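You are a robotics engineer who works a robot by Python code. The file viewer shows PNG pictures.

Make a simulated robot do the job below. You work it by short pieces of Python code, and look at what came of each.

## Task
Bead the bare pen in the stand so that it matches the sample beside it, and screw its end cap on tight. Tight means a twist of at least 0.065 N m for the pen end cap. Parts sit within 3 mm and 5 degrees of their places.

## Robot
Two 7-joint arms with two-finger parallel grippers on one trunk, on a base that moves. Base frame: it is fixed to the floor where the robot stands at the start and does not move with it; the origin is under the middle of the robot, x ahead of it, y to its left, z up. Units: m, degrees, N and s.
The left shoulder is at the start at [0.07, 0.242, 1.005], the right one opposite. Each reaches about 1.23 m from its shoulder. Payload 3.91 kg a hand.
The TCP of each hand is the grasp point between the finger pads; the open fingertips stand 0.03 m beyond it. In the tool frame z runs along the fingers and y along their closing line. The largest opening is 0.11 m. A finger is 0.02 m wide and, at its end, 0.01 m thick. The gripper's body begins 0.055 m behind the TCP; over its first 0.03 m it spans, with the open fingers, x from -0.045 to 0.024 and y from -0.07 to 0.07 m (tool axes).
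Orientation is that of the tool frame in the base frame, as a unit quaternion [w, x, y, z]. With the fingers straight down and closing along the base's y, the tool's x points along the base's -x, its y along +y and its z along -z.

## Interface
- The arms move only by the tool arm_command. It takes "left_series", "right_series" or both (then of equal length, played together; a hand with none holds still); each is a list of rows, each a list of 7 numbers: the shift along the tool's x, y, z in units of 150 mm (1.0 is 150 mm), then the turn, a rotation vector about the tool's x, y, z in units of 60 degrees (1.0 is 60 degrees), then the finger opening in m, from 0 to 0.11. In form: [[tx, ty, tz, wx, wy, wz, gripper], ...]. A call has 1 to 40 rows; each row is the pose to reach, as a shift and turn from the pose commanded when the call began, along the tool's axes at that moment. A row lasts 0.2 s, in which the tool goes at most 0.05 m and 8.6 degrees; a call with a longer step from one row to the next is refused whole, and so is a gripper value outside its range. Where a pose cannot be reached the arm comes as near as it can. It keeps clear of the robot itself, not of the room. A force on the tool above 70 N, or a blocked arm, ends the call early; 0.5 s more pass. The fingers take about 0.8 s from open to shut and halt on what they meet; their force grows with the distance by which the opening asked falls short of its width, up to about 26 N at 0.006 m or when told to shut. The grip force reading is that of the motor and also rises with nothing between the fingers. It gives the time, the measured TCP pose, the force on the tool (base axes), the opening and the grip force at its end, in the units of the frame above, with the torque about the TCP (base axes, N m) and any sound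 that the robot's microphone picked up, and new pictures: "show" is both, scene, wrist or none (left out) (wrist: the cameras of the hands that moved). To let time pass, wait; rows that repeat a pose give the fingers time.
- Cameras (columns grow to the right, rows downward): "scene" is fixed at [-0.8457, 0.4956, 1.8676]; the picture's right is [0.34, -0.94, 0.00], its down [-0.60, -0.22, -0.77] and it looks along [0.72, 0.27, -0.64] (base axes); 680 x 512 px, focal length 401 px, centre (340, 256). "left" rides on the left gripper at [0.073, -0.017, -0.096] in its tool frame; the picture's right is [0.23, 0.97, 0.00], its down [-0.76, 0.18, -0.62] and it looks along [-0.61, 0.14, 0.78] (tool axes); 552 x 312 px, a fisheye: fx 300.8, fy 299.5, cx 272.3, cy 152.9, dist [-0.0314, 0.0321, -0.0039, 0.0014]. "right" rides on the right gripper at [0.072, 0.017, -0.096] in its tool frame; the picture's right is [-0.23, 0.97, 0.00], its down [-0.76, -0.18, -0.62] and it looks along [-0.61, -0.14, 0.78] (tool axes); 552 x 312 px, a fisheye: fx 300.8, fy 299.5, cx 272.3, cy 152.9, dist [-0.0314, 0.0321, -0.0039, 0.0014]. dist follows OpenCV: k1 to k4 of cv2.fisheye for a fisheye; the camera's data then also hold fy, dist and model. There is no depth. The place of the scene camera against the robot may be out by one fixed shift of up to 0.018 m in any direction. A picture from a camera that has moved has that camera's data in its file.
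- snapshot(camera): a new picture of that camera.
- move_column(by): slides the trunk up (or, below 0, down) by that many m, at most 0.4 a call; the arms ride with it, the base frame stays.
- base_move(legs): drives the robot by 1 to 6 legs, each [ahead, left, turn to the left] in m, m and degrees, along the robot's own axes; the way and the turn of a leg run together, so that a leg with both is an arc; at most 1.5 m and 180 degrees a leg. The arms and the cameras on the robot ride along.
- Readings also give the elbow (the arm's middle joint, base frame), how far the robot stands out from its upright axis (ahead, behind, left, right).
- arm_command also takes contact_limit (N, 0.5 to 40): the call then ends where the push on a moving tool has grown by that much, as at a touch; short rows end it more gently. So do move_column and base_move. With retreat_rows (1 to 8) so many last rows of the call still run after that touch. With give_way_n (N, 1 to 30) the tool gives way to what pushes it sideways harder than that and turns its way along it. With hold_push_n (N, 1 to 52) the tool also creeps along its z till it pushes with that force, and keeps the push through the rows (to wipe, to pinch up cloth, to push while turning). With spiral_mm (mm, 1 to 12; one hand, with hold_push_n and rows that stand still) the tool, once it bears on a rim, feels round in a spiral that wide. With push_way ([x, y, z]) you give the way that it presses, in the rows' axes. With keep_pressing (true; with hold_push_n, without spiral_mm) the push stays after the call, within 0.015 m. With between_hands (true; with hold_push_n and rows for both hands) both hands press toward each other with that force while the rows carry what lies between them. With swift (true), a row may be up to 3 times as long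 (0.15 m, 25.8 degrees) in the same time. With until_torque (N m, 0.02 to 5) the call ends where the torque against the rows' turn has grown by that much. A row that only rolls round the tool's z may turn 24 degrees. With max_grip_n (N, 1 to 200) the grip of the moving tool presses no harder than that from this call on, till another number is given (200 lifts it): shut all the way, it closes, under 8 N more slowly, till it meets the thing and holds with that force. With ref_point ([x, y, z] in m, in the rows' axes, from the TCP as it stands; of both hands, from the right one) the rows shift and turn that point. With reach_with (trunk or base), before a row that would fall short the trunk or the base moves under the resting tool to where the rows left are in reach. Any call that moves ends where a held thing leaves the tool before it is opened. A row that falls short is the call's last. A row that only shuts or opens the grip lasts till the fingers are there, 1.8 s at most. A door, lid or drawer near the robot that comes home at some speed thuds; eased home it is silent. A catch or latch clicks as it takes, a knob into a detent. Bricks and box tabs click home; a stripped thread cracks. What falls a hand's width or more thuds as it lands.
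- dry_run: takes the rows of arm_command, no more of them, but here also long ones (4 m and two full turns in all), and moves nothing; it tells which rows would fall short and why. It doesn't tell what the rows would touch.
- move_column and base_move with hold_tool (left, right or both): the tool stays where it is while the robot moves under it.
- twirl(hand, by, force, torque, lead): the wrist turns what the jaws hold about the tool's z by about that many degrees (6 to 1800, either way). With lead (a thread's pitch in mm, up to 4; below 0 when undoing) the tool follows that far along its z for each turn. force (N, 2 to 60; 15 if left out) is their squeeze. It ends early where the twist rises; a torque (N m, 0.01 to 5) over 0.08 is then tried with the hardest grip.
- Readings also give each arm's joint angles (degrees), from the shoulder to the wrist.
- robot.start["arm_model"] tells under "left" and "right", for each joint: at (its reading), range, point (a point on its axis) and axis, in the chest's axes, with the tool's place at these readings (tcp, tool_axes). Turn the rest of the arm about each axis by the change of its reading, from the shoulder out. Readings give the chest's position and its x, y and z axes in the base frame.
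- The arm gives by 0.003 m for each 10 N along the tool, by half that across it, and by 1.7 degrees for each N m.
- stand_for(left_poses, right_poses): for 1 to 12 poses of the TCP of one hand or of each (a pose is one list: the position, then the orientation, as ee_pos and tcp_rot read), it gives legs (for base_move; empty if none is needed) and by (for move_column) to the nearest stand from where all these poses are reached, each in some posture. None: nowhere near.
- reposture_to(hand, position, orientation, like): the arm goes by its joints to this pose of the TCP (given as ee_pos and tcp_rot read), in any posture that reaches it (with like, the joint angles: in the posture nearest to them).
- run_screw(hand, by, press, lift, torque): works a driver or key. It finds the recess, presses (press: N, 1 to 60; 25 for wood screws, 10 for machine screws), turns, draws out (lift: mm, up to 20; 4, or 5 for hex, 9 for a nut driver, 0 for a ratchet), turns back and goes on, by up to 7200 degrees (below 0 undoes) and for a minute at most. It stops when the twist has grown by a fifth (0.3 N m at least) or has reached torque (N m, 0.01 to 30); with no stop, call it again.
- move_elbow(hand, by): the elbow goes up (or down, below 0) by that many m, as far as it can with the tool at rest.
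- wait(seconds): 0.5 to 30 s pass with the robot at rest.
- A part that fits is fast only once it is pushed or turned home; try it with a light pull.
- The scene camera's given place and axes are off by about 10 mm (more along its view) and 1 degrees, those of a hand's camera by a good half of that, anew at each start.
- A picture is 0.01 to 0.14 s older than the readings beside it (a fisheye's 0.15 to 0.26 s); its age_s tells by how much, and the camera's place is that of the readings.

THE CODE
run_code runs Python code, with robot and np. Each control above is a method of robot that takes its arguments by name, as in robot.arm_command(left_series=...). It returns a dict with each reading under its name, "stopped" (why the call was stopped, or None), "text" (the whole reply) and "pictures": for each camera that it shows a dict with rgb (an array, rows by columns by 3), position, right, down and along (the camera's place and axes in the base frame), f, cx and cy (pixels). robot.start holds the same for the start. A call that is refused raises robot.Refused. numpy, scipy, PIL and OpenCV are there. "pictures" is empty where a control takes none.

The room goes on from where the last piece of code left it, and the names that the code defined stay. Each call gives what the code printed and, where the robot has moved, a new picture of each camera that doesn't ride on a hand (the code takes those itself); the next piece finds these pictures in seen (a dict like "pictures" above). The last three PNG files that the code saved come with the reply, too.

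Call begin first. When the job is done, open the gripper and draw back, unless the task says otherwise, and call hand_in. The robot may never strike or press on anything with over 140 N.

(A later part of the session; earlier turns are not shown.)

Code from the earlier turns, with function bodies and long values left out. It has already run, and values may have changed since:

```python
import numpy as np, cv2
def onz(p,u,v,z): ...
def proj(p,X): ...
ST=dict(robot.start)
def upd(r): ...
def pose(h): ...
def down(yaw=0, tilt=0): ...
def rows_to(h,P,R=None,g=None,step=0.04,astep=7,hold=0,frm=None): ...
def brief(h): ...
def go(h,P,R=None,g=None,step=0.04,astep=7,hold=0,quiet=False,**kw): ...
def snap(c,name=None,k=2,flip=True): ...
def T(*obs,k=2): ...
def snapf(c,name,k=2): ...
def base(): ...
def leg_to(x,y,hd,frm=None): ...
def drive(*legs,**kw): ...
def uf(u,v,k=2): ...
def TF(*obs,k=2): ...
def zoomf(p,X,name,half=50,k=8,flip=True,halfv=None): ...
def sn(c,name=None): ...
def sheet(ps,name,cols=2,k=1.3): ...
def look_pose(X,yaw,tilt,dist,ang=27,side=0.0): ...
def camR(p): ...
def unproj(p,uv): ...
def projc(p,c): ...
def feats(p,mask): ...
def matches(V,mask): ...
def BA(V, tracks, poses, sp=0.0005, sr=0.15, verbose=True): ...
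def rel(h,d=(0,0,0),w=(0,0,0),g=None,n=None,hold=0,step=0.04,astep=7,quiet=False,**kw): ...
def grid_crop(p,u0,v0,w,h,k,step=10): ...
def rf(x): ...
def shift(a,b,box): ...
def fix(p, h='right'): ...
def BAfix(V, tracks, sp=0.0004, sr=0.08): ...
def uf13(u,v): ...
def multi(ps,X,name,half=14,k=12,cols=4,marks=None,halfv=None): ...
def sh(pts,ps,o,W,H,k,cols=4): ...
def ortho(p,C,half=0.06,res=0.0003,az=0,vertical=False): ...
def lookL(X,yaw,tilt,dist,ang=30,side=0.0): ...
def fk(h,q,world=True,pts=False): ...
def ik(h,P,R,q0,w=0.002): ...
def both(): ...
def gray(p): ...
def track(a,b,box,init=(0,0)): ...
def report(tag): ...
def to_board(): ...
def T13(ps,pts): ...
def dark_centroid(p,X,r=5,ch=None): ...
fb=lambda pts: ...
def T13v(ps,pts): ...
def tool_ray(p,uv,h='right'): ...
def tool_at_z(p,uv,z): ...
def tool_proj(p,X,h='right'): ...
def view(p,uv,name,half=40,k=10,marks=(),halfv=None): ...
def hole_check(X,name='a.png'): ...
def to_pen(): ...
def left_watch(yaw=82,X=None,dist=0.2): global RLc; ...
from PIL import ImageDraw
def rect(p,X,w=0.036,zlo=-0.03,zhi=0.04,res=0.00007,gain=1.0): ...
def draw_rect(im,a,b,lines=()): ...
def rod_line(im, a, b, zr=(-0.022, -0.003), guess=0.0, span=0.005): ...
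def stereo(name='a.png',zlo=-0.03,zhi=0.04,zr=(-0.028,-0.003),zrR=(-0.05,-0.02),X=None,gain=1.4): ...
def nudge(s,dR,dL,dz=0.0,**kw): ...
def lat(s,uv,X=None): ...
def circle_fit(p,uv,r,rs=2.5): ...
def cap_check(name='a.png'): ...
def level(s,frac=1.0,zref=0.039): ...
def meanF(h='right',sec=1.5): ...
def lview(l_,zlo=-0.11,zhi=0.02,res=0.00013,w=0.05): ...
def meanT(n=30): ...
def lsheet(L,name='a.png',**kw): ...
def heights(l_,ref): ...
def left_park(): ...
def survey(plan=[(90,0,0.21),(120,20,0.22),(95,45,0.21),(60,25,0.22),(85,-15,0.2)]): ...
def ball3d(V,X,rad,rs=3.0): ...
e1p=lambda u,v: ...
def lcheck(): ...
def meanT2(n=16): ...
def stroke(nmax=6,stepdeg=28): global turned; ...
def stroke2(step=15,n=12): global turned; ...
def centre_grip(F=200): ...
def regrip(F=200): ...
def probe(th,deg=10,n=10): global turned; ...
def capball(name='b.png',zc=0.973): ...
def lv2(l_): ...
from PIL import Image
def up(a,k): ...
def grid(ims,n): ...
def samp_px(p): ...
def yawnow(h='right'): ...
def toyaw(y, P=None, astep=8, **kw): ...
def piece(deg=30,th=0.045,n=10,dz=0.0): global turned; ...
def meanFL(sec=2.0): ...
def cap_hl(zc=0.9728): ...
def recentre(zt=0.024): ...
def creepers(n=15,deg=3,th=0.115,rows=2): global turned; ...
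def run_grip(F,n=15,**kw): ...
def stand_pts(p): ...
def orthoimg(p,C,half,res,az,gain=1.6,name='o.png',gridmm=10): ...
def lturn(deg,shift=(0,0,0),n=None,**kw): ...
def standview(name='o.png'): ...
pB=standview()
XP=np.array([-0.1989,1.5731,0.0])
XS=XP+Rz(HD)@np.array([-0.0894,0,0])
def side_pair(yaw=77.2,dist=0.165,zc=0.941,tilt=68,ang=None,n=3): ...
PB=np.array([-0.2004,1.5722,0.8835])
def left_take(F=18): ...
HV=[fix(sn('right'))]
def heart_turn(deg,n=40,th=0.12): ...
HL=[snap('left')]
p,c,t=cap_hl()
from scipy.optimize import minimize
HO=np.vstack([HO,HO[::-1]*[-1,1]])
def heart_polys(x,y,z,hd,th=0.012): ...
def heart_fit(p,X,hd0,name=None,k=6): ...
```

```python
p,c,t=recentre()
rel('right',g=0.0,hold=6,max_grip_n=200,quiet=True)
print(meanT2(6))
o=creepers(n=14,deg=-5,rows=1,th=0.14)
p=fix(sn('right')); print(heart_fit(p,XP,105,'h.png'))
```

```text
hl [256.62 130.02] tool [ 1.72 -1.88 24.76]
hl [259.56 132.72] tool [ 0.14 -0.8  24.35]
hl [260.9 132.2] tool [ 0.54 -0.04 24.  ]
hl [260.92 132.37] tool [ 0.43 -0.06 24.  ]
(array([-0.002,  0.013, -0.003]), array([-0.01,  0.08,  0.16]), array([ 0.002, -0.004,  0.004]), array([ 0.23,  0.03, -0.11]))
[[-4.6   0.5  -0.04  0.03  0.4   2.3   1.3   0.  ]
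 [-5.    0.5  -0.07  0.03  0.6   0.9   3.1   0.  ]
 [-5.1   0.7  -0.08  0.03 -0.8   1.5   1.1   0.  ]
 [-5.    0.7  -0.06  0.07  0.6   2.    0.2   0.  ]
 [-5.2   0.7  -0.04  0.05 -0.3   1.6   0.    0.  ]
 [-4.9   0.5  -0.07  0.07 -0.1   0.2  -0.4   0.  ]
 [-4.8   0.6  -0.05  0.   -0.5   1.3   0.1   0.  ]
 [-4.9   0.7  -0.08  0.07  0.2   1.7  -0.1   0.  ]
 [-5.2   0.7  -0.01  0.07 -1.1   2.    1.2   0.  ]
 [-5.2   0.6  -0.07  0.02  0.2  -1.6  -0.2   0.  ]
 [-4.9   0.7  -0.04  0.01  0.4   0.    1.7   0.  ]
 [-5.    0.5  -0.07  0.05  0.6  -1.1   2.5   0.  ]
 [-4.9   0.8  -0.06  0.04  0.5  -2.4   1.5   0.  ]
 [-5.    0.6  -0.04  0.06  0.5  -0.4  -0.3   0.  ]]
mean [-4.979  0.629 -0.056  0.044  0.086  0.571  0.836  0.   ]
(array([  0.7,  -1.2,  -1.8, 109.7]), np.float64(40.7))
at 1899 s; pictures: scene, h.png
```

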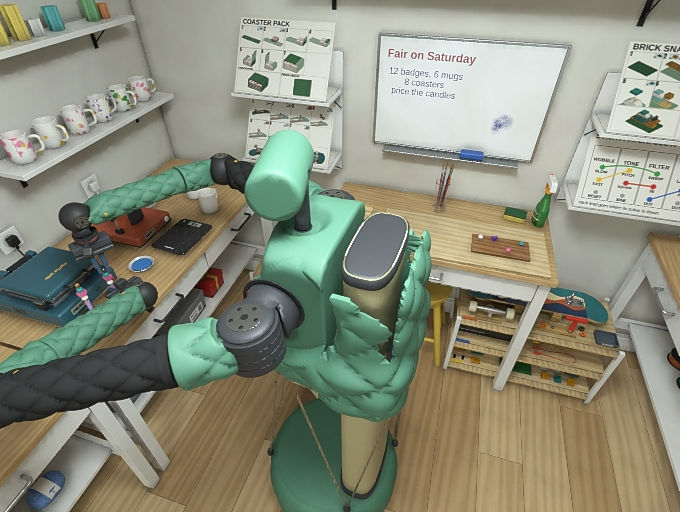

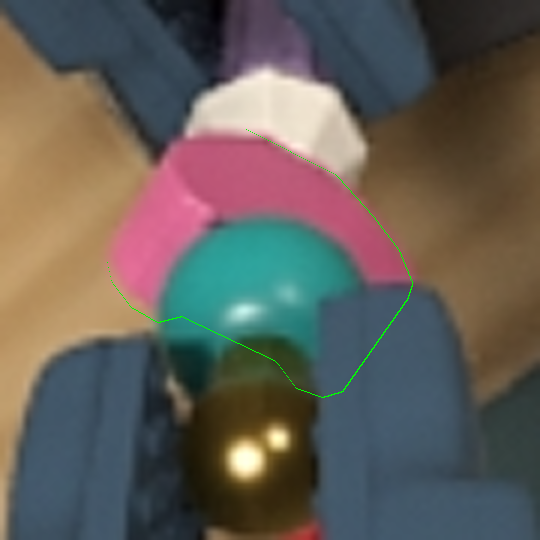

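```python
rel('right',g=0.042,hold=3,quiet=True)
P,R=pose('right'); 
rel('right',(0,0,0),w=(0,0,yawnow()-19),quiet=True)
upd(robot.wait(seconds=0.5))
rel('right',(0,0,0.033),step=0.005,contact_limit=3)
def heart_centre(hd,it=3):
    for i in range(it):
        upd(robot.wait(seconds=0.5)); p=fix(sn('right')); v,e=heart_fit(p,XP,hd,'h.png'); P,R=p['tool']
        # place of the heart's middle, kept on the fitted ray at the known height
        C=np.array([XP[0]+v[0]*1e-3,XP[1]+v[1]*1e-3,0.938+v[2]*1e-3]); C=onz(p,*proj(p,C),0.938)
        t=R.T@(C-P); dy=((v[3]-90-yawnow())+90)%180-90
        print(v,e,'tool',np.round(t*1e3,1),'dyaw',round(dy,1))
        if np.hypot(t[0],t[1])<0.0009: break
        rel('right',(np.clip(0.7*t[0],-.002,.002),np.clip(0.7*t[1],-.002,.002),0),quiet=True)
    return p
p=heart_centre(109)
orthoimg(p,[-0.1989,1.5731,0.941],0.03,0.00007,yawnow(),gain=1.3,name='o.png',gridmm=5);
```

```text
right p=[-0.2005  1.5691  0.9633] z=[-0.001  0.004 -1.   ] yaw=18.9 F=[0.9, 0.2, -0.2] T=[0.02, 0.0, 0.02] gap=0.0421 gf=0.0 q=[84.0, 23.5, -84.8, 93.4, -96.1, 92.8, -39.4] t=1904.5 stop=None
[  1.4  -2.8  -0.4 109.8] 29.9 tool [-2.1  0.2 26. ] dyaw 0.9
[  1.2  -1.9  -1.1 110. ] 32.0 tool [-0.1 -0.5 25.6] dyaw 1.1
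at 1907 s; pictures: scene, h.png, o.png
```

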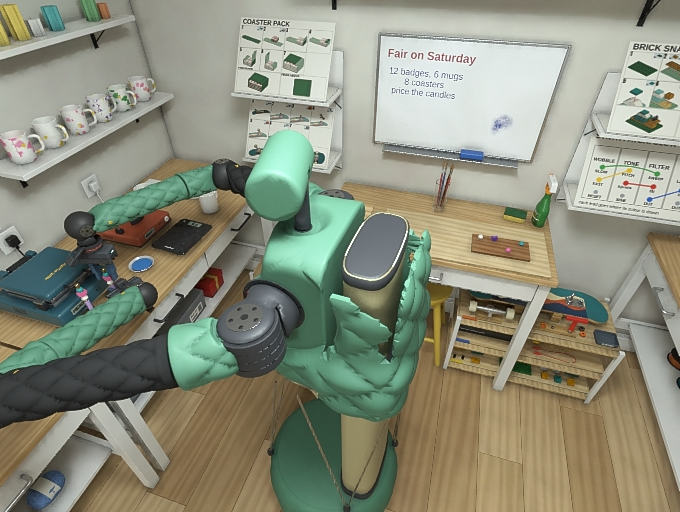

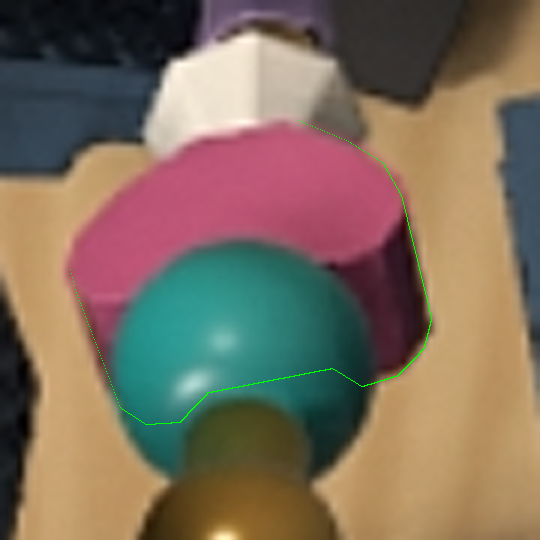

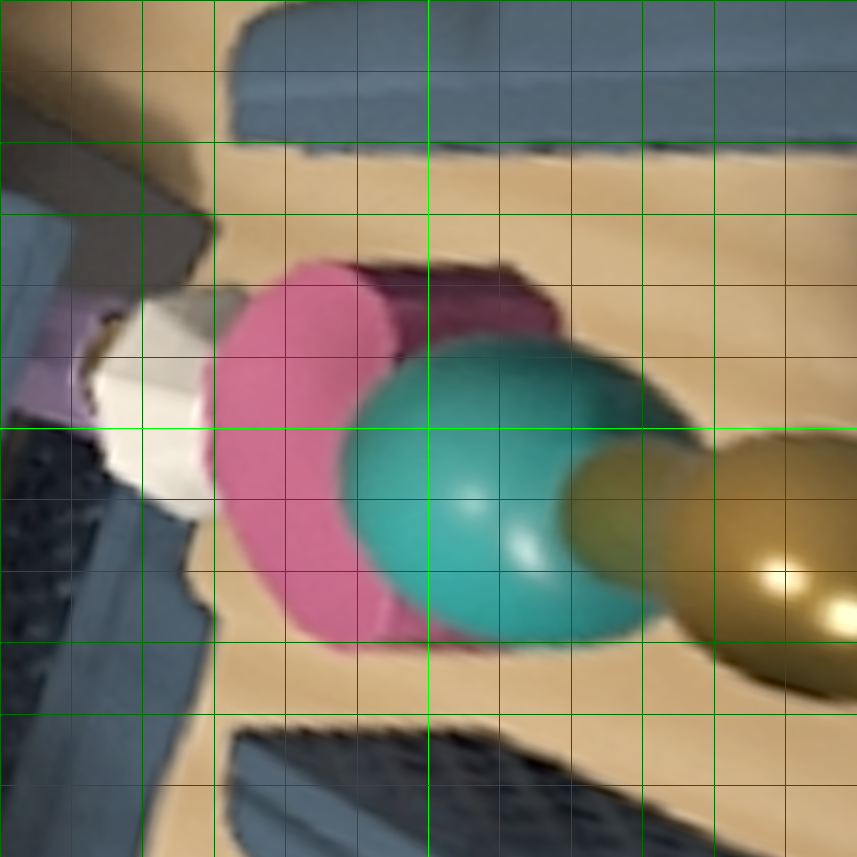

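```python
rel('right',(0,-0.0008,0),quiet=True)
rel('right',g=0.0,hold=8,max_grip_n=8)
print(meanT2(4))
HV=[fix(sn('right'))]
for i in range(3):
    r=heart_turn(4,n=40,th=0.13)
    if r['stopped']: break
Image.fromarray(grid([up(q['rgb'][60:210,205:335],3) for q in HV],4)).save('a.png')
print(heart_fit(HV[-1],XP,yawnow()+90))
```

```text
right p=[-0.1991  1.5702  0.9637] z=[ 0.004  0.003 -1.   ] yaw=18.8 F=[-0.4, 3.3, 1.8] T=[0.02, 0.0, 0.02] gap=0.027 gf=7.8 q=[84.1, 23.6, -84.8, 93.4, -96.1, 92.9, -39.5] t=1910.9 stop=None
(array([ 0.075,  0.008, -0.015]), array([-0.2 ,  2.7 ,  1.66]), array([0.138, 0.011, 0.023]), array([ 0.24, -1.94, -0.08]))
yaw 22.7 end -0.05 -0.005 F0 [0.05 2.68 1.69] gaps 0.0271 0.0111 [-0.1987  1.5713  0.9646] None
yaw 26.2 end 0.0 0.069 F0 [ 1.36  0.39 -0.35] gaps 0.0271 0.0111 [-0.1985  1.5715  0.965 ] stopped in row 34 (right hand): the torque grew by the amount asked; the commanded pose is now the measured one
(array([  1. ,  -2.4,   0.2, 116.2]), np.float64(60.9))
at 1939 s; pictures: scene, a.png
```

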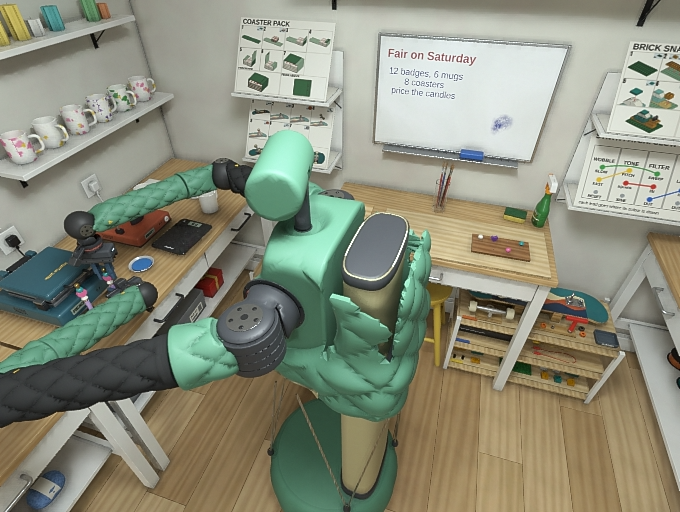

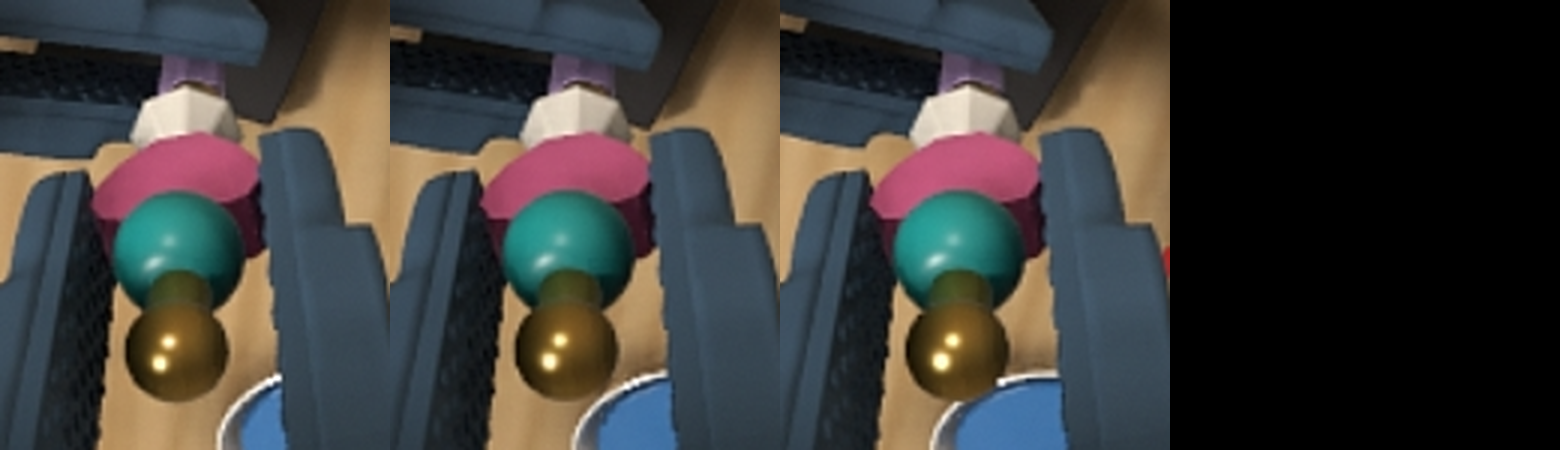

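```python
HV=HV[-1:]
for i in range(12):
    r=heart_turn(3.5,n=40,th=0.15)
    if np.linalg.norm(r['right_ft_force'])>7 or ST['left_finger_gap']>0.0116 or ST['right_finger_gap']>0.0278 or yawnow()>56: break
Image.fromarray(grid([up(q['rgb'][60:210,205:335],3) for q in HV[::3]+HV[-1:]],4)).save('a.png')
print(heart_fit(HV[-1],XP,yawnow()+90))
```

```text
yaw 29.4 end -0.06 0.021 F0 [-1.79 -0.05  0.02] gaps 0.0271 0.0111 [-0.1987  1.5716  0.9646] None
yaw 32.9 end -0.05 0.054 F0 [-1.31 -0.52  1.85] gaps 0.0271 0.0111 [-0.1989  1.5704  0.9652] None
yaw 36.3 end -0.03 0.006 F0 [0.3  1.74 0.09] gaps 0.0271 0.0111 [-0.1988  1.5707  0.9652] None
yaw 39.8 end -0.01 -0.011 F0 [ 0.7   0.71 -0.12] gaps 0.0272 0.0111 [-0.1984  1.5707  0.9647] None
yaw 43.3 end -0.02 0.04 F0 [-0.82  2.    0.58] gaps 0.0272 0.0111 [-0.1986  1.5711  0.9649] None
yaw 46.9 end -0.02 0.006 F0 [-1.27 -0.37  0.15] gaps 0.0272 0.0111 [-0.1989  1.5709  0.9647] None
yaw 50.4 end -0.06 0.058 F0 [0.87 0.55 0.75] gaps 0.0272 0.0111 [-0.2001  1.5722  0.9647] None
yaw 53.9 end -0.06 -0.003 F0 [1.03 0.15 0.09] gaps 0.0272 0.0112 [-0.1999  1.5723  0.9648] None
yaw 57.5 end -0.04 0.008 F0 [0.33 0.44 0.09] gaps 0.0273 0.0112 [-0.1991  1.571   0.9647] None
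(array([  0.3,  -2.2,   0.4, 146.5]), np.float64(78.1))
at 2059 s; pictures: scene, a.png
```

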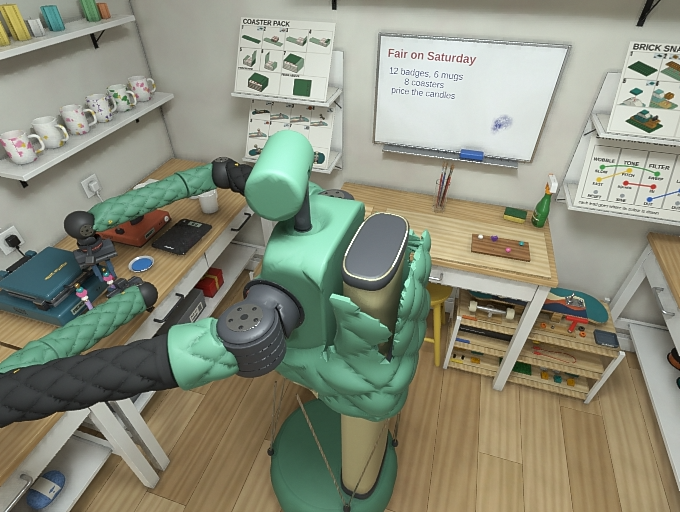

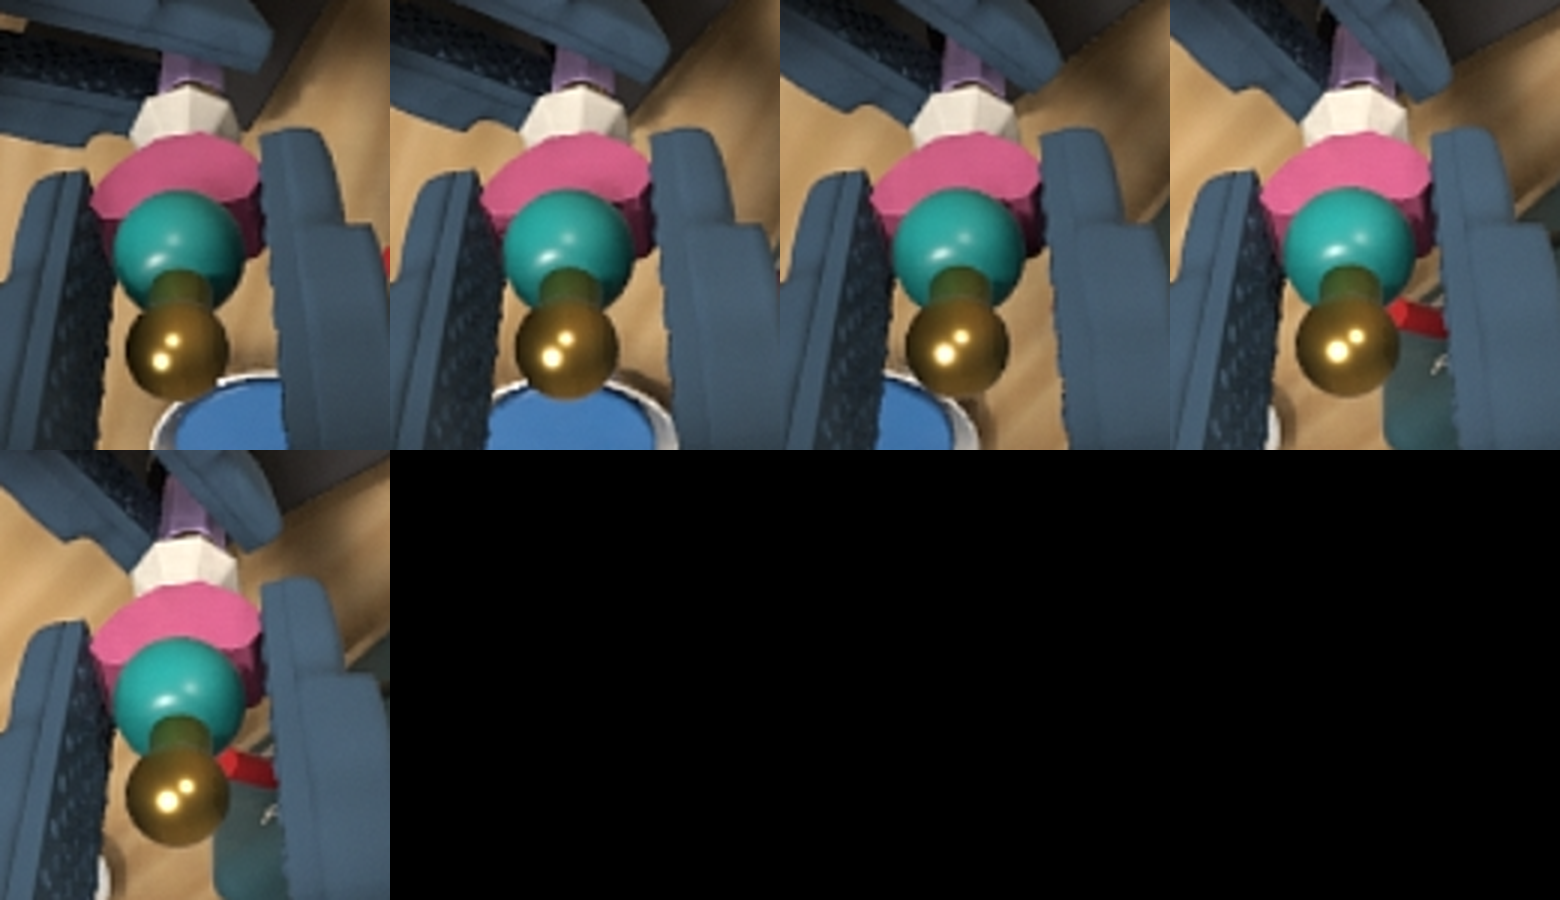

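```python
HV=HV[-1:]
for i in range(16):
    r=heart_turn(3.5,n=36,th=0.15)
    if np.linalg.norm(r['right_ft_force'])>7 or ST['left_finger_gap']>0.0116 or ST['right_finger_gap']>0.0280 or yawnow()>100: break
Image.fromarray(grid([up(q['rgb'][60:210,205:335],3) for q in HV[::4]+HV[-1:]],4)).save('a.png')
print(heart_fit(HV[-1],XP,yawnow()+90)); print(brief('right')); print(brief('left'))
```

```text
yaw 60.9 end -0.08 0.066 F0 [-1.41  0.98 -0.15] gaps 0.0273 0.0112 [-0.1991  1.5712  0.9643] None
yaw 64.4 end -0.05 0.021 F0 [0.06 0.97 0.7 ] gaps 0.0273 0.0112 [-0.1992  1.5711  0.9647] None
yaw 67.8 end -0.06 0.025 F0 [-1.69  0.85 -0.22] gaps 0.0274 0.0112 [-0.2002  1.5725  0.9652] None
yaw 71.4 end -0.05 0.063 F0 [ 1.11 -0.06  0.04] gaps 0.0274 0.0112 [-0.1999  1.5728  0.9648] None
yaw 74.8 end 0.0 0.039 F0 [-0.97 -0.8   0.69] gaps 0.0274 0.0112 [-0.1998  1.5721  0.9653] None
yaw 78.4 end -0.08 0.069 F0 [-1.79  0.66 -0.56] gaps 0.0272 0.0112 [-0.2004  1.5728  0.9657] None
yaw 81.7 end -0.01 0.035 F0 [ 0.63  1.22 -0.14] gaps 0.0272 0.0112 [-0.1994  1.5724  0.9637] None
yaw 85.2 end -0.05 0.024 F0 [-0.49 -1.06 -0.16] gaps 0.0272 0.0112 [-0.1999  1.5716  0.9646] None
yaw 88.8 end -0.01 0.003 F0 [-1.94  1.32 -0.23] gaps 0.0276 0.0112 [-0.2     1.5715  0.9646] None
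yaw 92.3 end -0.06 0.072 F0 [ 0.07 -0.06 -0.09] gaps 0.0276 0.0112 [-0.2002  1.5711  0.9646] None
yaw 95.8 end -0.06 0.059 F0 [ 0.11  1.13 -0.18] gaps 0.0276 0.0112 [-0.1998  1.5716  0.9644] None
yaw 99.3 end -0.04 -0.021 F0 [-1.02 -0.31  0.77] gaps 0.0277 0.0112 [-0.2002  1.5717  0.9645] None
yaw 102.8 end -0.06 0.051 F0 [ 0.48 -0.32 -0.6 ] gaps 0.0277 0.0112 [-0.1999  1.5716  0.9647] None
(array([ -0. ,   0.2,  -2.8, 187.5]), np.float64(60.3))
right p=[-0.1998  1.5715  0.9647] z=[ 0.003  0.008 -1.   ] yaw=102.9 F=[-1.4, 0.0, 0.1] T=[0.02, 0.08, -0.03] gap=0.0277 gf=9.3 q=[85.6, 23.5, -86.7, 93.2, -95.0, 91.4, -123.5] t=2222.4 stop=None
left p=[-0.2042  1.5529  0.8905] z=[ 0.193  0.914 -0.358] yaw=78.1 F=[2.1, -1.1, -0.2] T=[0.07, 0.05, -0.02] gap=0.0112 gf=26.0 q=[84.7, 36.3, -110.5, 118.0, -0.3, -68.4, 102.4] t=2222.4 stop=None
at 2222 s; pictures: scene, a.png
```

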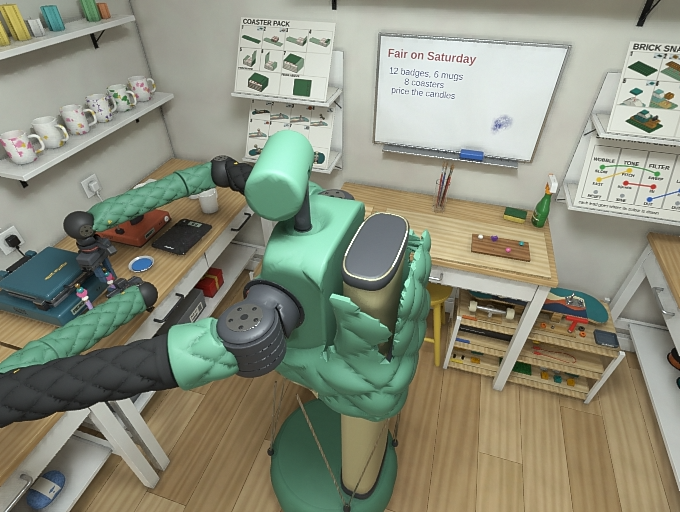

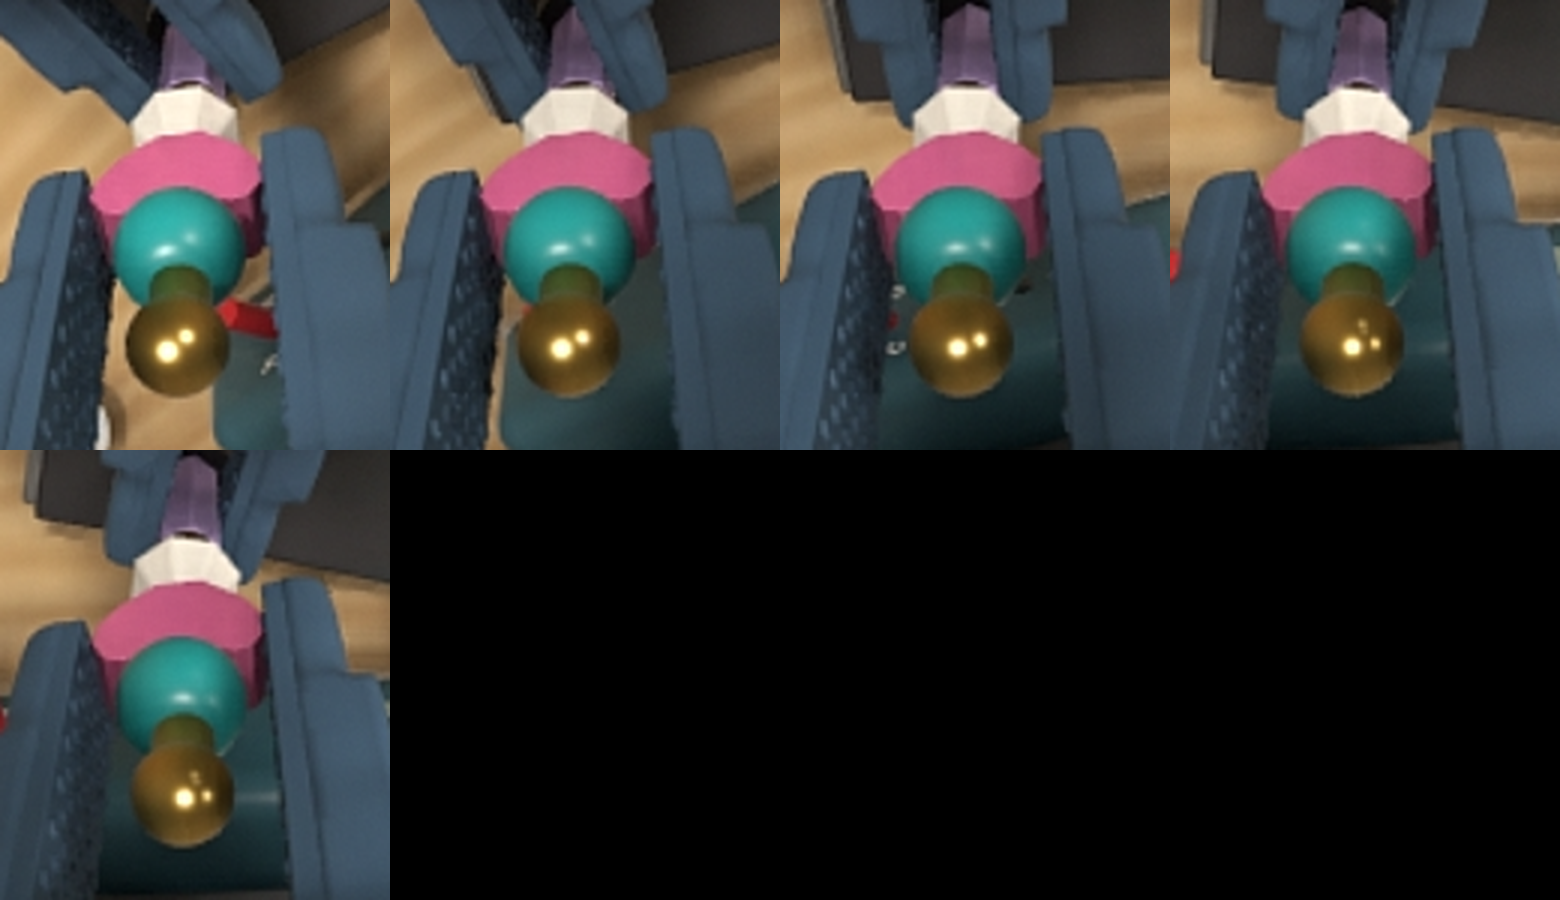

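```python
rel('right',g=0.042,hold=3,quiet=True)
upd(robot.wait(seconds=0.5)); p=fix(sn('right')); print('heart',heart_fit(p,XP,188))
rel('right',(0,0,-0.033),step=0.01,quiet=True)
go('right',[-0.1998,1.5708,0.9975],down(45),g=0.03,quiet=True)
go('right',[-0.1998,1.5708,0.9975],down(-8),g=0.03,hold=2)
p,c,t=recentre(); print('heart',heart_fit(p,XP,188,'h.png'))
rel('right',g=0.0,hold=6,max_grip_n=200,quiet=True)
print(meanT2(8))
for th in [0.06,0.08,0.09]:
    s=probe(th,12,12); print('   ',meanT2(6))
    if not s: break
```

```text
heart (array([ -1.4,  -0.7,  -1.2, 186.5]), np.float64(44.6))
right p=[-0.1996  1.5715  0.997 ] z=[-0.002 -0.004 -1.   ] yaw=-8.0 F=[0.3, -0.6, 0.5] T=[-0.04, 0.01, 0.02] gap=0.0297 gf=0.1 q=[85.4, 23.5, -83.6, 93.1, -94.3, 94.5, -12.9] t=2230.5 stop=None
hl [256.5  130.04] tool [ 1.96 -1.87 24.38]
hl [259.48 132.03] tool [ 0.28 -0.82 24.75]
hl [260.84 132.03] tool [ 0.68 -0.04 23.94]
hl [260.84 131.89] tool [ 7.500e-01 -2.000e-02  2.395e+01]
hl [260.63 133.73] tool [-0.54 -0.44 24.35]
heart (array([  0.7,  -7.6,  -0.4, 175.9]), np.float64(68.0))
(array([ 0.03 , -0.006, -0.01 ]), array([0.11, 0.93, 1.43]), array([ 0.065, -0.016,  0.001]), array([-0.08, -1.02, -0.02]))
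stop 0.06: went 0.2 of 12 STOP stopped in row 2 ( [0.03, 0.04, 0.01] [-1.4, 0.8, 1.1] grip 26.6
    (array([ 0.005, -0.002, -0.012]), array([0.09, 0.36, 1.99]), array([-0.012, -0.   ,  0.019]), array([-0.26, -0.2 , -0.01]))
stop 0.08: went 0.6 of 12 STOP stopped in row 3 ( [0.0, 0.06, -0.01] [-0.6, -0.2, 0.0] grip 26.5
    (array([-0.03 ,  0.033, -0.008]), array([-0.46, -0.32,  0.55]), array([-0.025,  0.026,  0.018]), array([ 0.39,  0.26, -0.08]))
stop 0.09: went 2.0 of 12 STOP stopped in row 3 ( [0.06, 0.06, 0.04] [-0.8, 0.0, 0.2] grip 25.1
    (array([-0.002,  0.038, -0.003]), array([-0.76,  0.54,  0.03]), array([ 0.065,  0.058, -0.006]), array([ 0.91, -0.45,  0.  ]))
at 2255 s; pictures: scene, h.png
```

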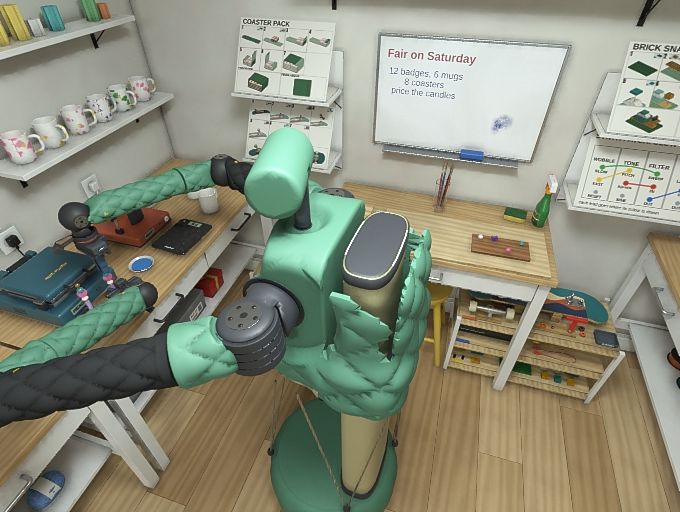

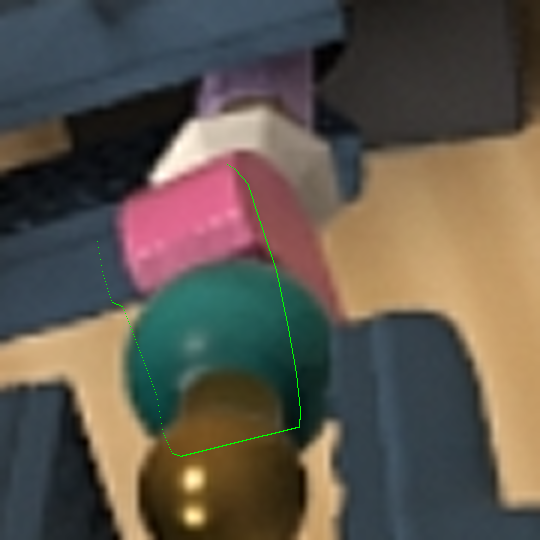

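```python
def heart_now(hd,name='h.png'):
    rel('right',g=0.04,hold=3,quiet=True)
    P,R=pose('right'); rel('right',(0,0,0),w=(0,0,yawnow()+101),quiet=True)
    upd(robot.wait(seconds=0.5)); ps=[fix(sn('right')) for i in range(2)]
    res=[heart_fit(q,XP,hd,name) for q in ps]; print('heart',res); return ps[-1]
p=heart_now(186)
for k in range(2):
    o=run_grip(200,n=14,deg=4,rows=2,th=0.12)
    p=heart_now(180)
orthoimg(p,[-0.1989,1.5731,0.944],0.03,0.00007,-12.8,gain=1.3,name='o.png',gridmm=5);
```

```text
heart [(array([ -1.5,  -3.2,   1.9, 189.4]), np.float64(67.1)), (array([ -1.5,  -3.5,   1.2, 188.9]), np.float64(63.9))]
hl [263.12 131.86] tool [ 0.07  0.94 24.63]
hl [262.52 132.21] tool [ 0.53  0.75 23.74]
hl [259.42 132.31] tool [ 0.39 -0.81 24.36]
hl [260.71 132.52] tool [ 1.000e-02 -2.700e-01  2.455e+01]
F 200 grip 26.2 base -0.005 -0.014 n 14 Tr 0.063 Tl -0.07 force [-0.2 -1.2 -0.1] stop 0.0 turned 2341
heart [(array([ -1. ,  -2.8,   1.2, 180.5]), np.float64(67.5)), (array([-1.200e+00, -3.300e+00, -1.000e-01,  1.821e+02]), np.float64(66.1))]
hl [258.84 132.56] tool [ 0.66 -1.02 23.83]
hl [260.09 131.78] tool [ 0.74 -0.4  24.18]
hl [261.84 134.17] tool [-0.58  0.16 23.84]
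hl [261.78 133.05] tool [ 0.06  0.28 23.85]
hl [261.72 133.94] tool [-0.83  0.04 24.42]
F 200 grip 25.7 base 0.015 -0.024 n 14 Tr 0.071 Tl -0.068 force [ 0.2 -0.1  1.5] stop 0.0 turned 2396
heart [(array([ -0.8,  -3. ,  -0.6, 178.6]), np.float64(68.1)), (array([ -0.9,  -3.2,  -1.2, 177.7]), np.float64(66.0))]
at 2321 s; pictures: scene, h.png, o.png
```

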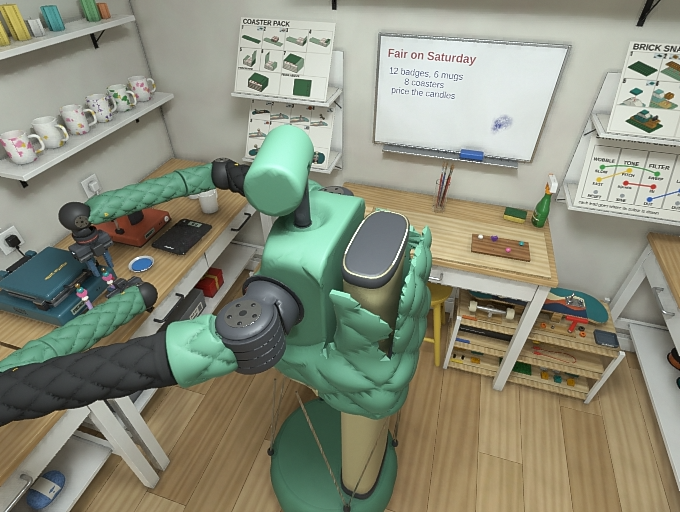

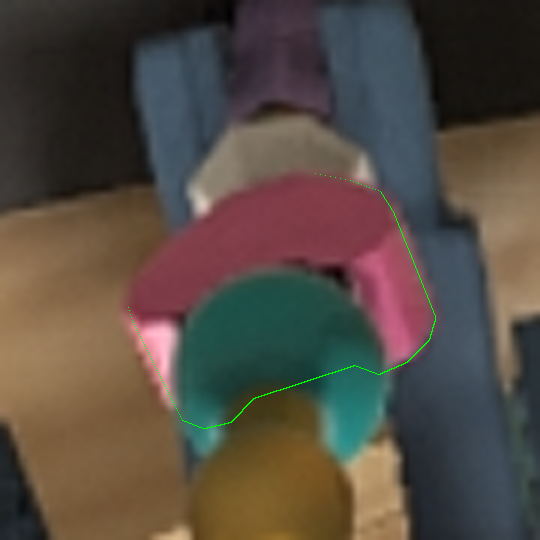

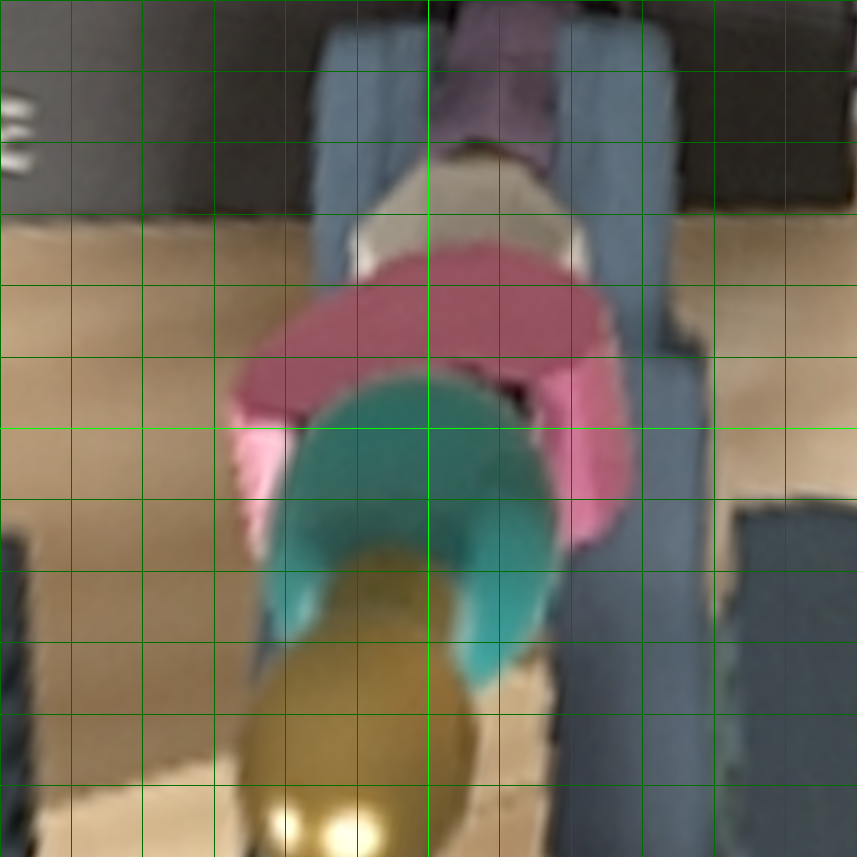

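```python
import io,contextlib
SOUNDS=[]
_upd=upd
def upd(r):
    for k in r:
        if 'sound' in k.lower() or 'heard' in k.lower(): SOUNDS.append((r['clock'],k,r[k])); 
    return _upd(r)
o=run_grip(200,n=14,deg=4,rows=2,th=0.12)
p=heart_now(174)
o=run_grip(200,n=12,deg=4,rows=2,th=0.12)
p=heart_now(170)
print(SOUNDS)
orthoimg(p,[-0.1989,1.5731,0.944],0.03,0.00007,-12,gain=1.3,name='o.png',gridmm=5);
```

```text
hl [259.93 132.73] tool [ 0.17 -0.61 24.25]
hl [259.86 132.6 ] tool [ 0.26 -0.62 24.25]
hl [259.78 132.15] tool [ 0.52 -0.6  24.25]
hl [259.88 132.62] tool [ 0.24 -0.62 24.25]
hl [261.38 133.62] tool [ 0.1   0.1  23.37]
F 200 grip 26.1 base -0.015 -0.0 n 14 Tr 0.074 Tl -0.085 force [0.8 1.  0.2] stop 0.0 turned 2452
heart [(array([ -1.5,  -3.8,  -0.5, 173.4]), np.float64(71.6)), (array([ -1.5,  -3.7,  -0.3, 173.6]), np.float64(69.8))]
hl [262.13 133.32] tool [ 0.54  0.58 22.85]
hl [258.97 134.95] tool [-1.07 -1.38 24.35]
hl [261.08 131.81] tool [ 0.86  0.12 23.82]
hl [260.95 132.34] tool [ 0.74  0.04 23.57]
hl [260.56 133.9 ] tool [-0.61 -0.48 24.31]
F 200 grip 26.1 base 0.014 0.003 n 12 Tr 0.067 Tl -0.073 force [0.3 0.4 0.2] stop 0.0 turned 2499
heart [(array([ -1.2,  -3.4,   0. , 170.3]), np.float64(77.1)), (array([-1.200e+00, -3.400e+00,  1.000e-01,  1.705e+02]), np.float64(75.8))]
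[]
at 2381 s; pictures: scene, h.png, o.png
```

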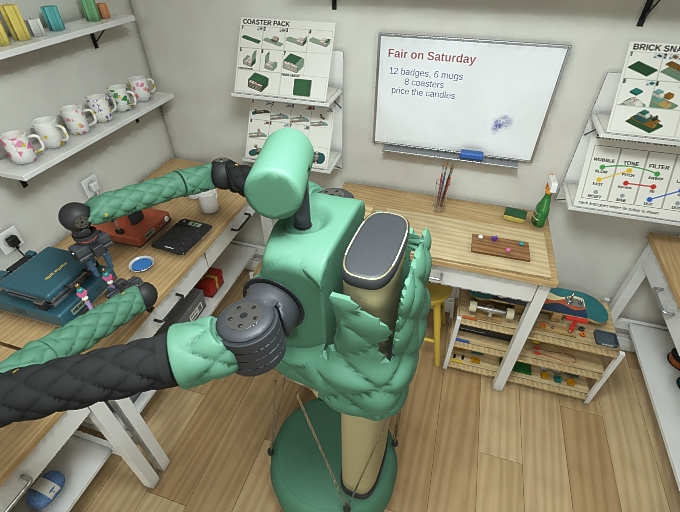

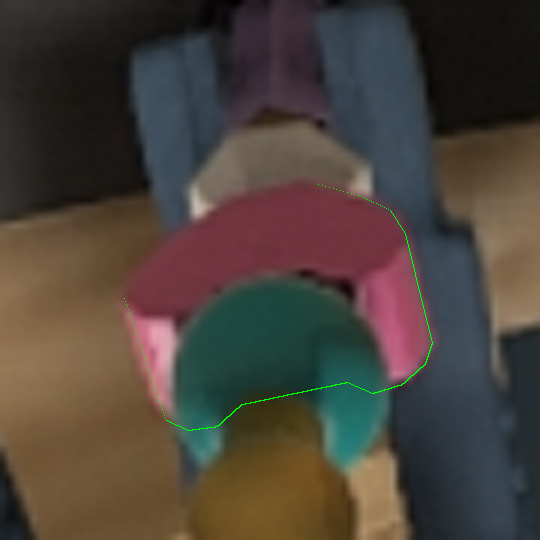

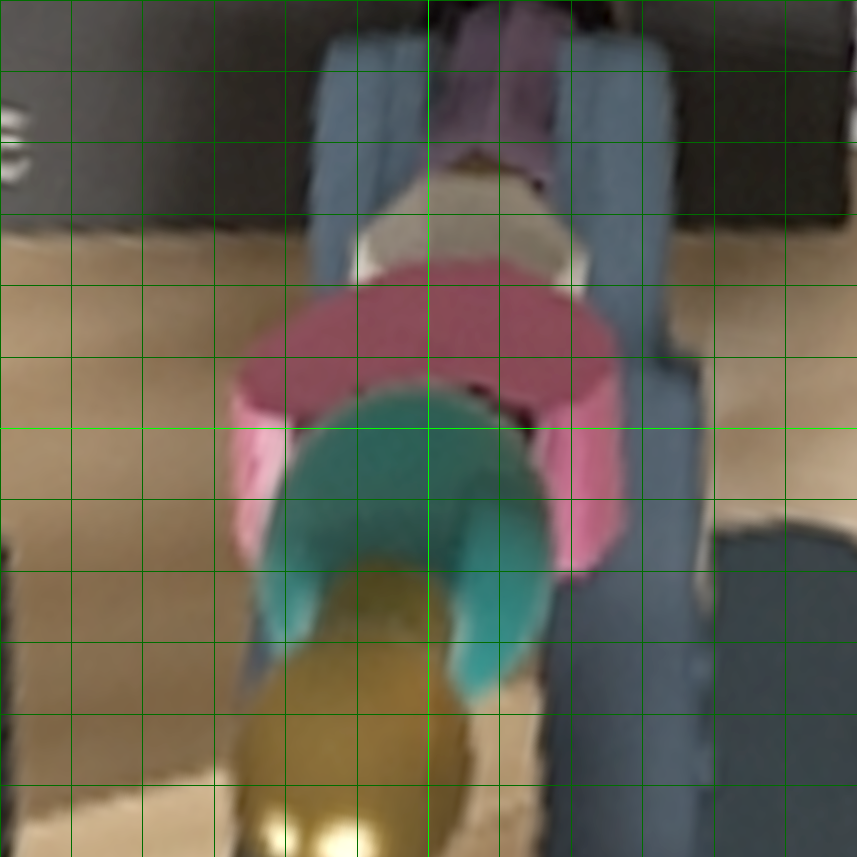

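```python
o=run_grip(200,n=6,deg=4,rows=2,th=0.12)
p,c,t=recentre()
rel('right',g=0.0,hold=6,max_grip_n=200,quiet=True)
print(meanT2(8))
probe(0.09,8,8); print(meanT2(6))
probe(0.10,15,4); print(meanT2(6))
p=heart_now(168); print(SOUNDS)
```

```text
hl [260.71 133.  ] tool [-0.46 -0.38 24.84]
F 200 grip 26.1 base 0.009 -0.008 n 6 Tr 0.06 Tl -0.072 force [ 0.2 -1.1 -0.1] stop 0.0 turned 2523
hl [260.11 134.49] tool [-0.47 -0.66 23.68]
hl [260.2  132.48] tool [ 0.22 -0.47 24.34]
(array([ 0.042, -0.002, -0.002]), array([0.33, 1.08, 0.02]), array([ 0.079, -0.018,  0.001]), array([-0.11, -1.13,  0.13]))
stop 0.09: went 7.9 of 8 - [-0.05, 0.0, 0.05] [1.7, 0.6, -0.6] grip 26.0
(array([-0.03 , -0.018,  0.033]), array([ 1.43,  0.08, -0.07]), array([ 0.017, -0.134, -0.034]), array([-1.4 ,  0.05,  0.56]))
stop 0.1: went 14.9 of 15 - [-0.02, 0.03, 0.11] [0.1, -0.6, -0.2] grip 26.4
(array([-0.028,  0.002,  0.03 ]), array([ 0.69, -0.08, -0.08]), array([ 0.01 , -0.07 , -0.029]), array([-0.52,  0.2 ,  1.04]))
heart [(array([ -3. ,  -3.1,   0. , 168.1]), np.float64(71.4)), (array([ -2.9,  -3. ,   0.2, 168.6]), np.float64(66.0))]
[]
at 2424 s; pictures: scene, h.png
```

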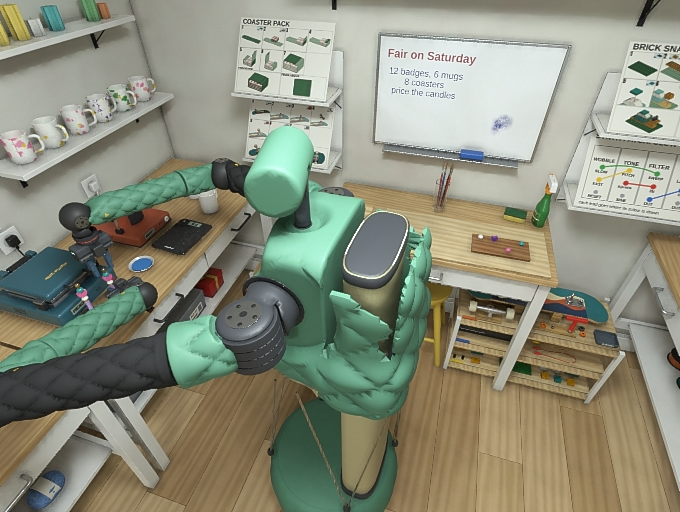

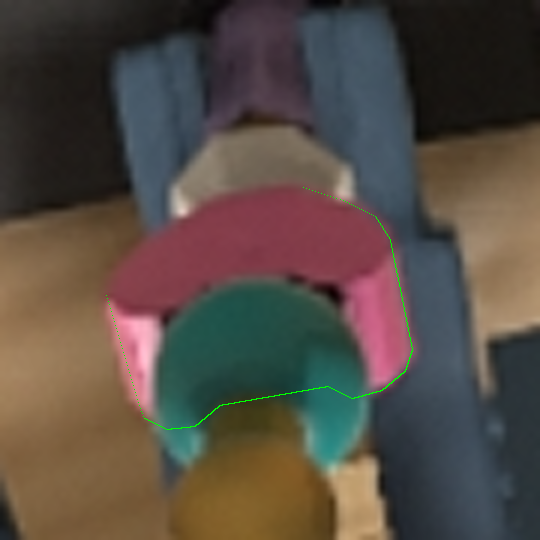

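```python
p,c,t=recentre()
r=upd(robot.twirl(hand='right',by=40,force=26,torque=0.085,lead=0.5))
print('\n'.join(r['text'].split('\n')[-4:]))
p=heart_now(168); print(SOUNDS)
```

```text
hl [261.73 132.49] tool [ 0.71  0.41 23.35]
hl [261.66 133.64] tool [-0.18  0.17 23.73]
chest axes: [[0.0003, 0.9999, -0.0109], [-1.0, 0.0003, -0.0009], [-0.0009, 0.0109, 0.9999]]
fingers rolled: 2.0
strokes: 2
stopped: the twist at the wrist rose to the torque asked for
heart [(array([ -1.8,  -3.9,   0.7, 168.2]), np.float64(79.9)), (array([ -1.8,  -4. ,   0.6, 168. ]), np.float64(77.3))]
[]
at 2445 s; pictures: scene, h.png
```

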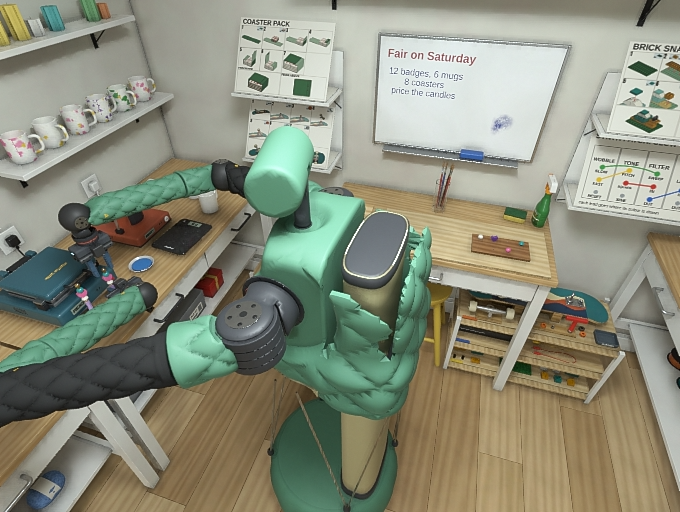

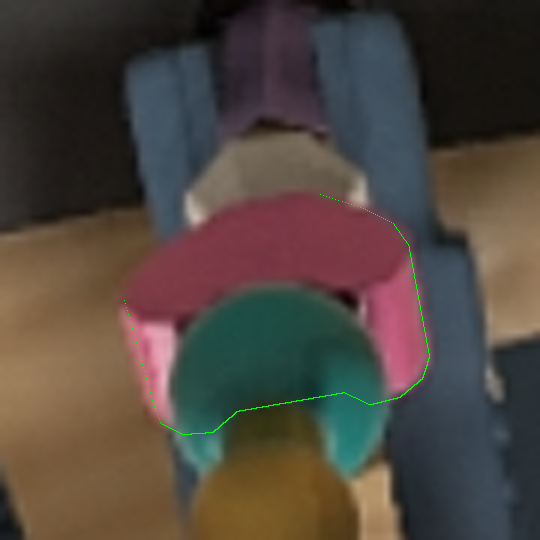

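```python
rel('right',(0,0,-0.05),step=0.015,quiet=True)
rel('left',g=0.04,hold=4,quiet=True)
rel('left',(0,0,-0.06),step=0.015)
rel('left',(0,0,-0.02),quiet=True)
upd(robot.wait(seconds=1.0))
go('right',[-0.225,1.575,1.045],down(-98),g=0.09,quiet=True); upd(robot.wait(seconds=0.5))
pB=standview()
P,R=pose('right'); go('right',[-0.17,1.575,1.14],down(-30),g=0.11,quiet=True)
rel('left',g=0.11,hold=3,quiet=True)
SP2=side_pair(dist=0.185,tilt=65,yaw=78)
ims=[]
for q,X in zip(SP2,[XP,XS]):
    im,a,b,ex=rect(q,X+[0,0,0.941],w=0.044,zlo=-0.05,zhi=0.05,res=0.0001,gain=1.2); ims.append(im)
I=Image.fromarray(np.hstack(ims)); d=ImageDraw.Draw(I)
for k in range(0,1000,50):
    d.line([(0,k),(15,k)],fill=(0,255,0)); d.line([(430,k),(450,k)],fill=(0,255,0))
I.save('a.png'); print(SOUNDS)
```

```text
left p=[-0.2159  1.4983  0.9121] z=[ 0.193  0.914 -0.358] yaw=78.1 F=[0.3, 0.4, 0.0] T=[0.01, 0.0, 0.01] gap=0.04 gf=0.0 q=[85.3, 39.0, -111.2, 125.5, -1.0, -73.1, 102.5] t=2448.5 stop=None
left p=[-0.2082  1.5069  0.9627] z=[ 0.189  0.887 -0.422] yaw=78.0 F=[0.8, 0.8, 0.7] T=[-0.02, -0.02, 0.0] gap=0.1097 gf=0.0 q=[88.9, 38.8, -107.8, 126.0, 9.7, -72.5, 98.0] t=2458.3 stop=None
left p=[-0.2938  1.5285  0.9642] z=[ 0.189  0.887 -0.422] yaw=78.0 F=[-0.1, -0.6, -0.1] T=[-0.02, 0.0, -0.02] gap=0.1097 gf=0.1 q=[89.8, 48.4, -108.8, 126.2, 8.7, -63.6, 95.1] t=2460.6 stop=None
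[]
at 2461 s; pictures: scene, o.png, a.png
```

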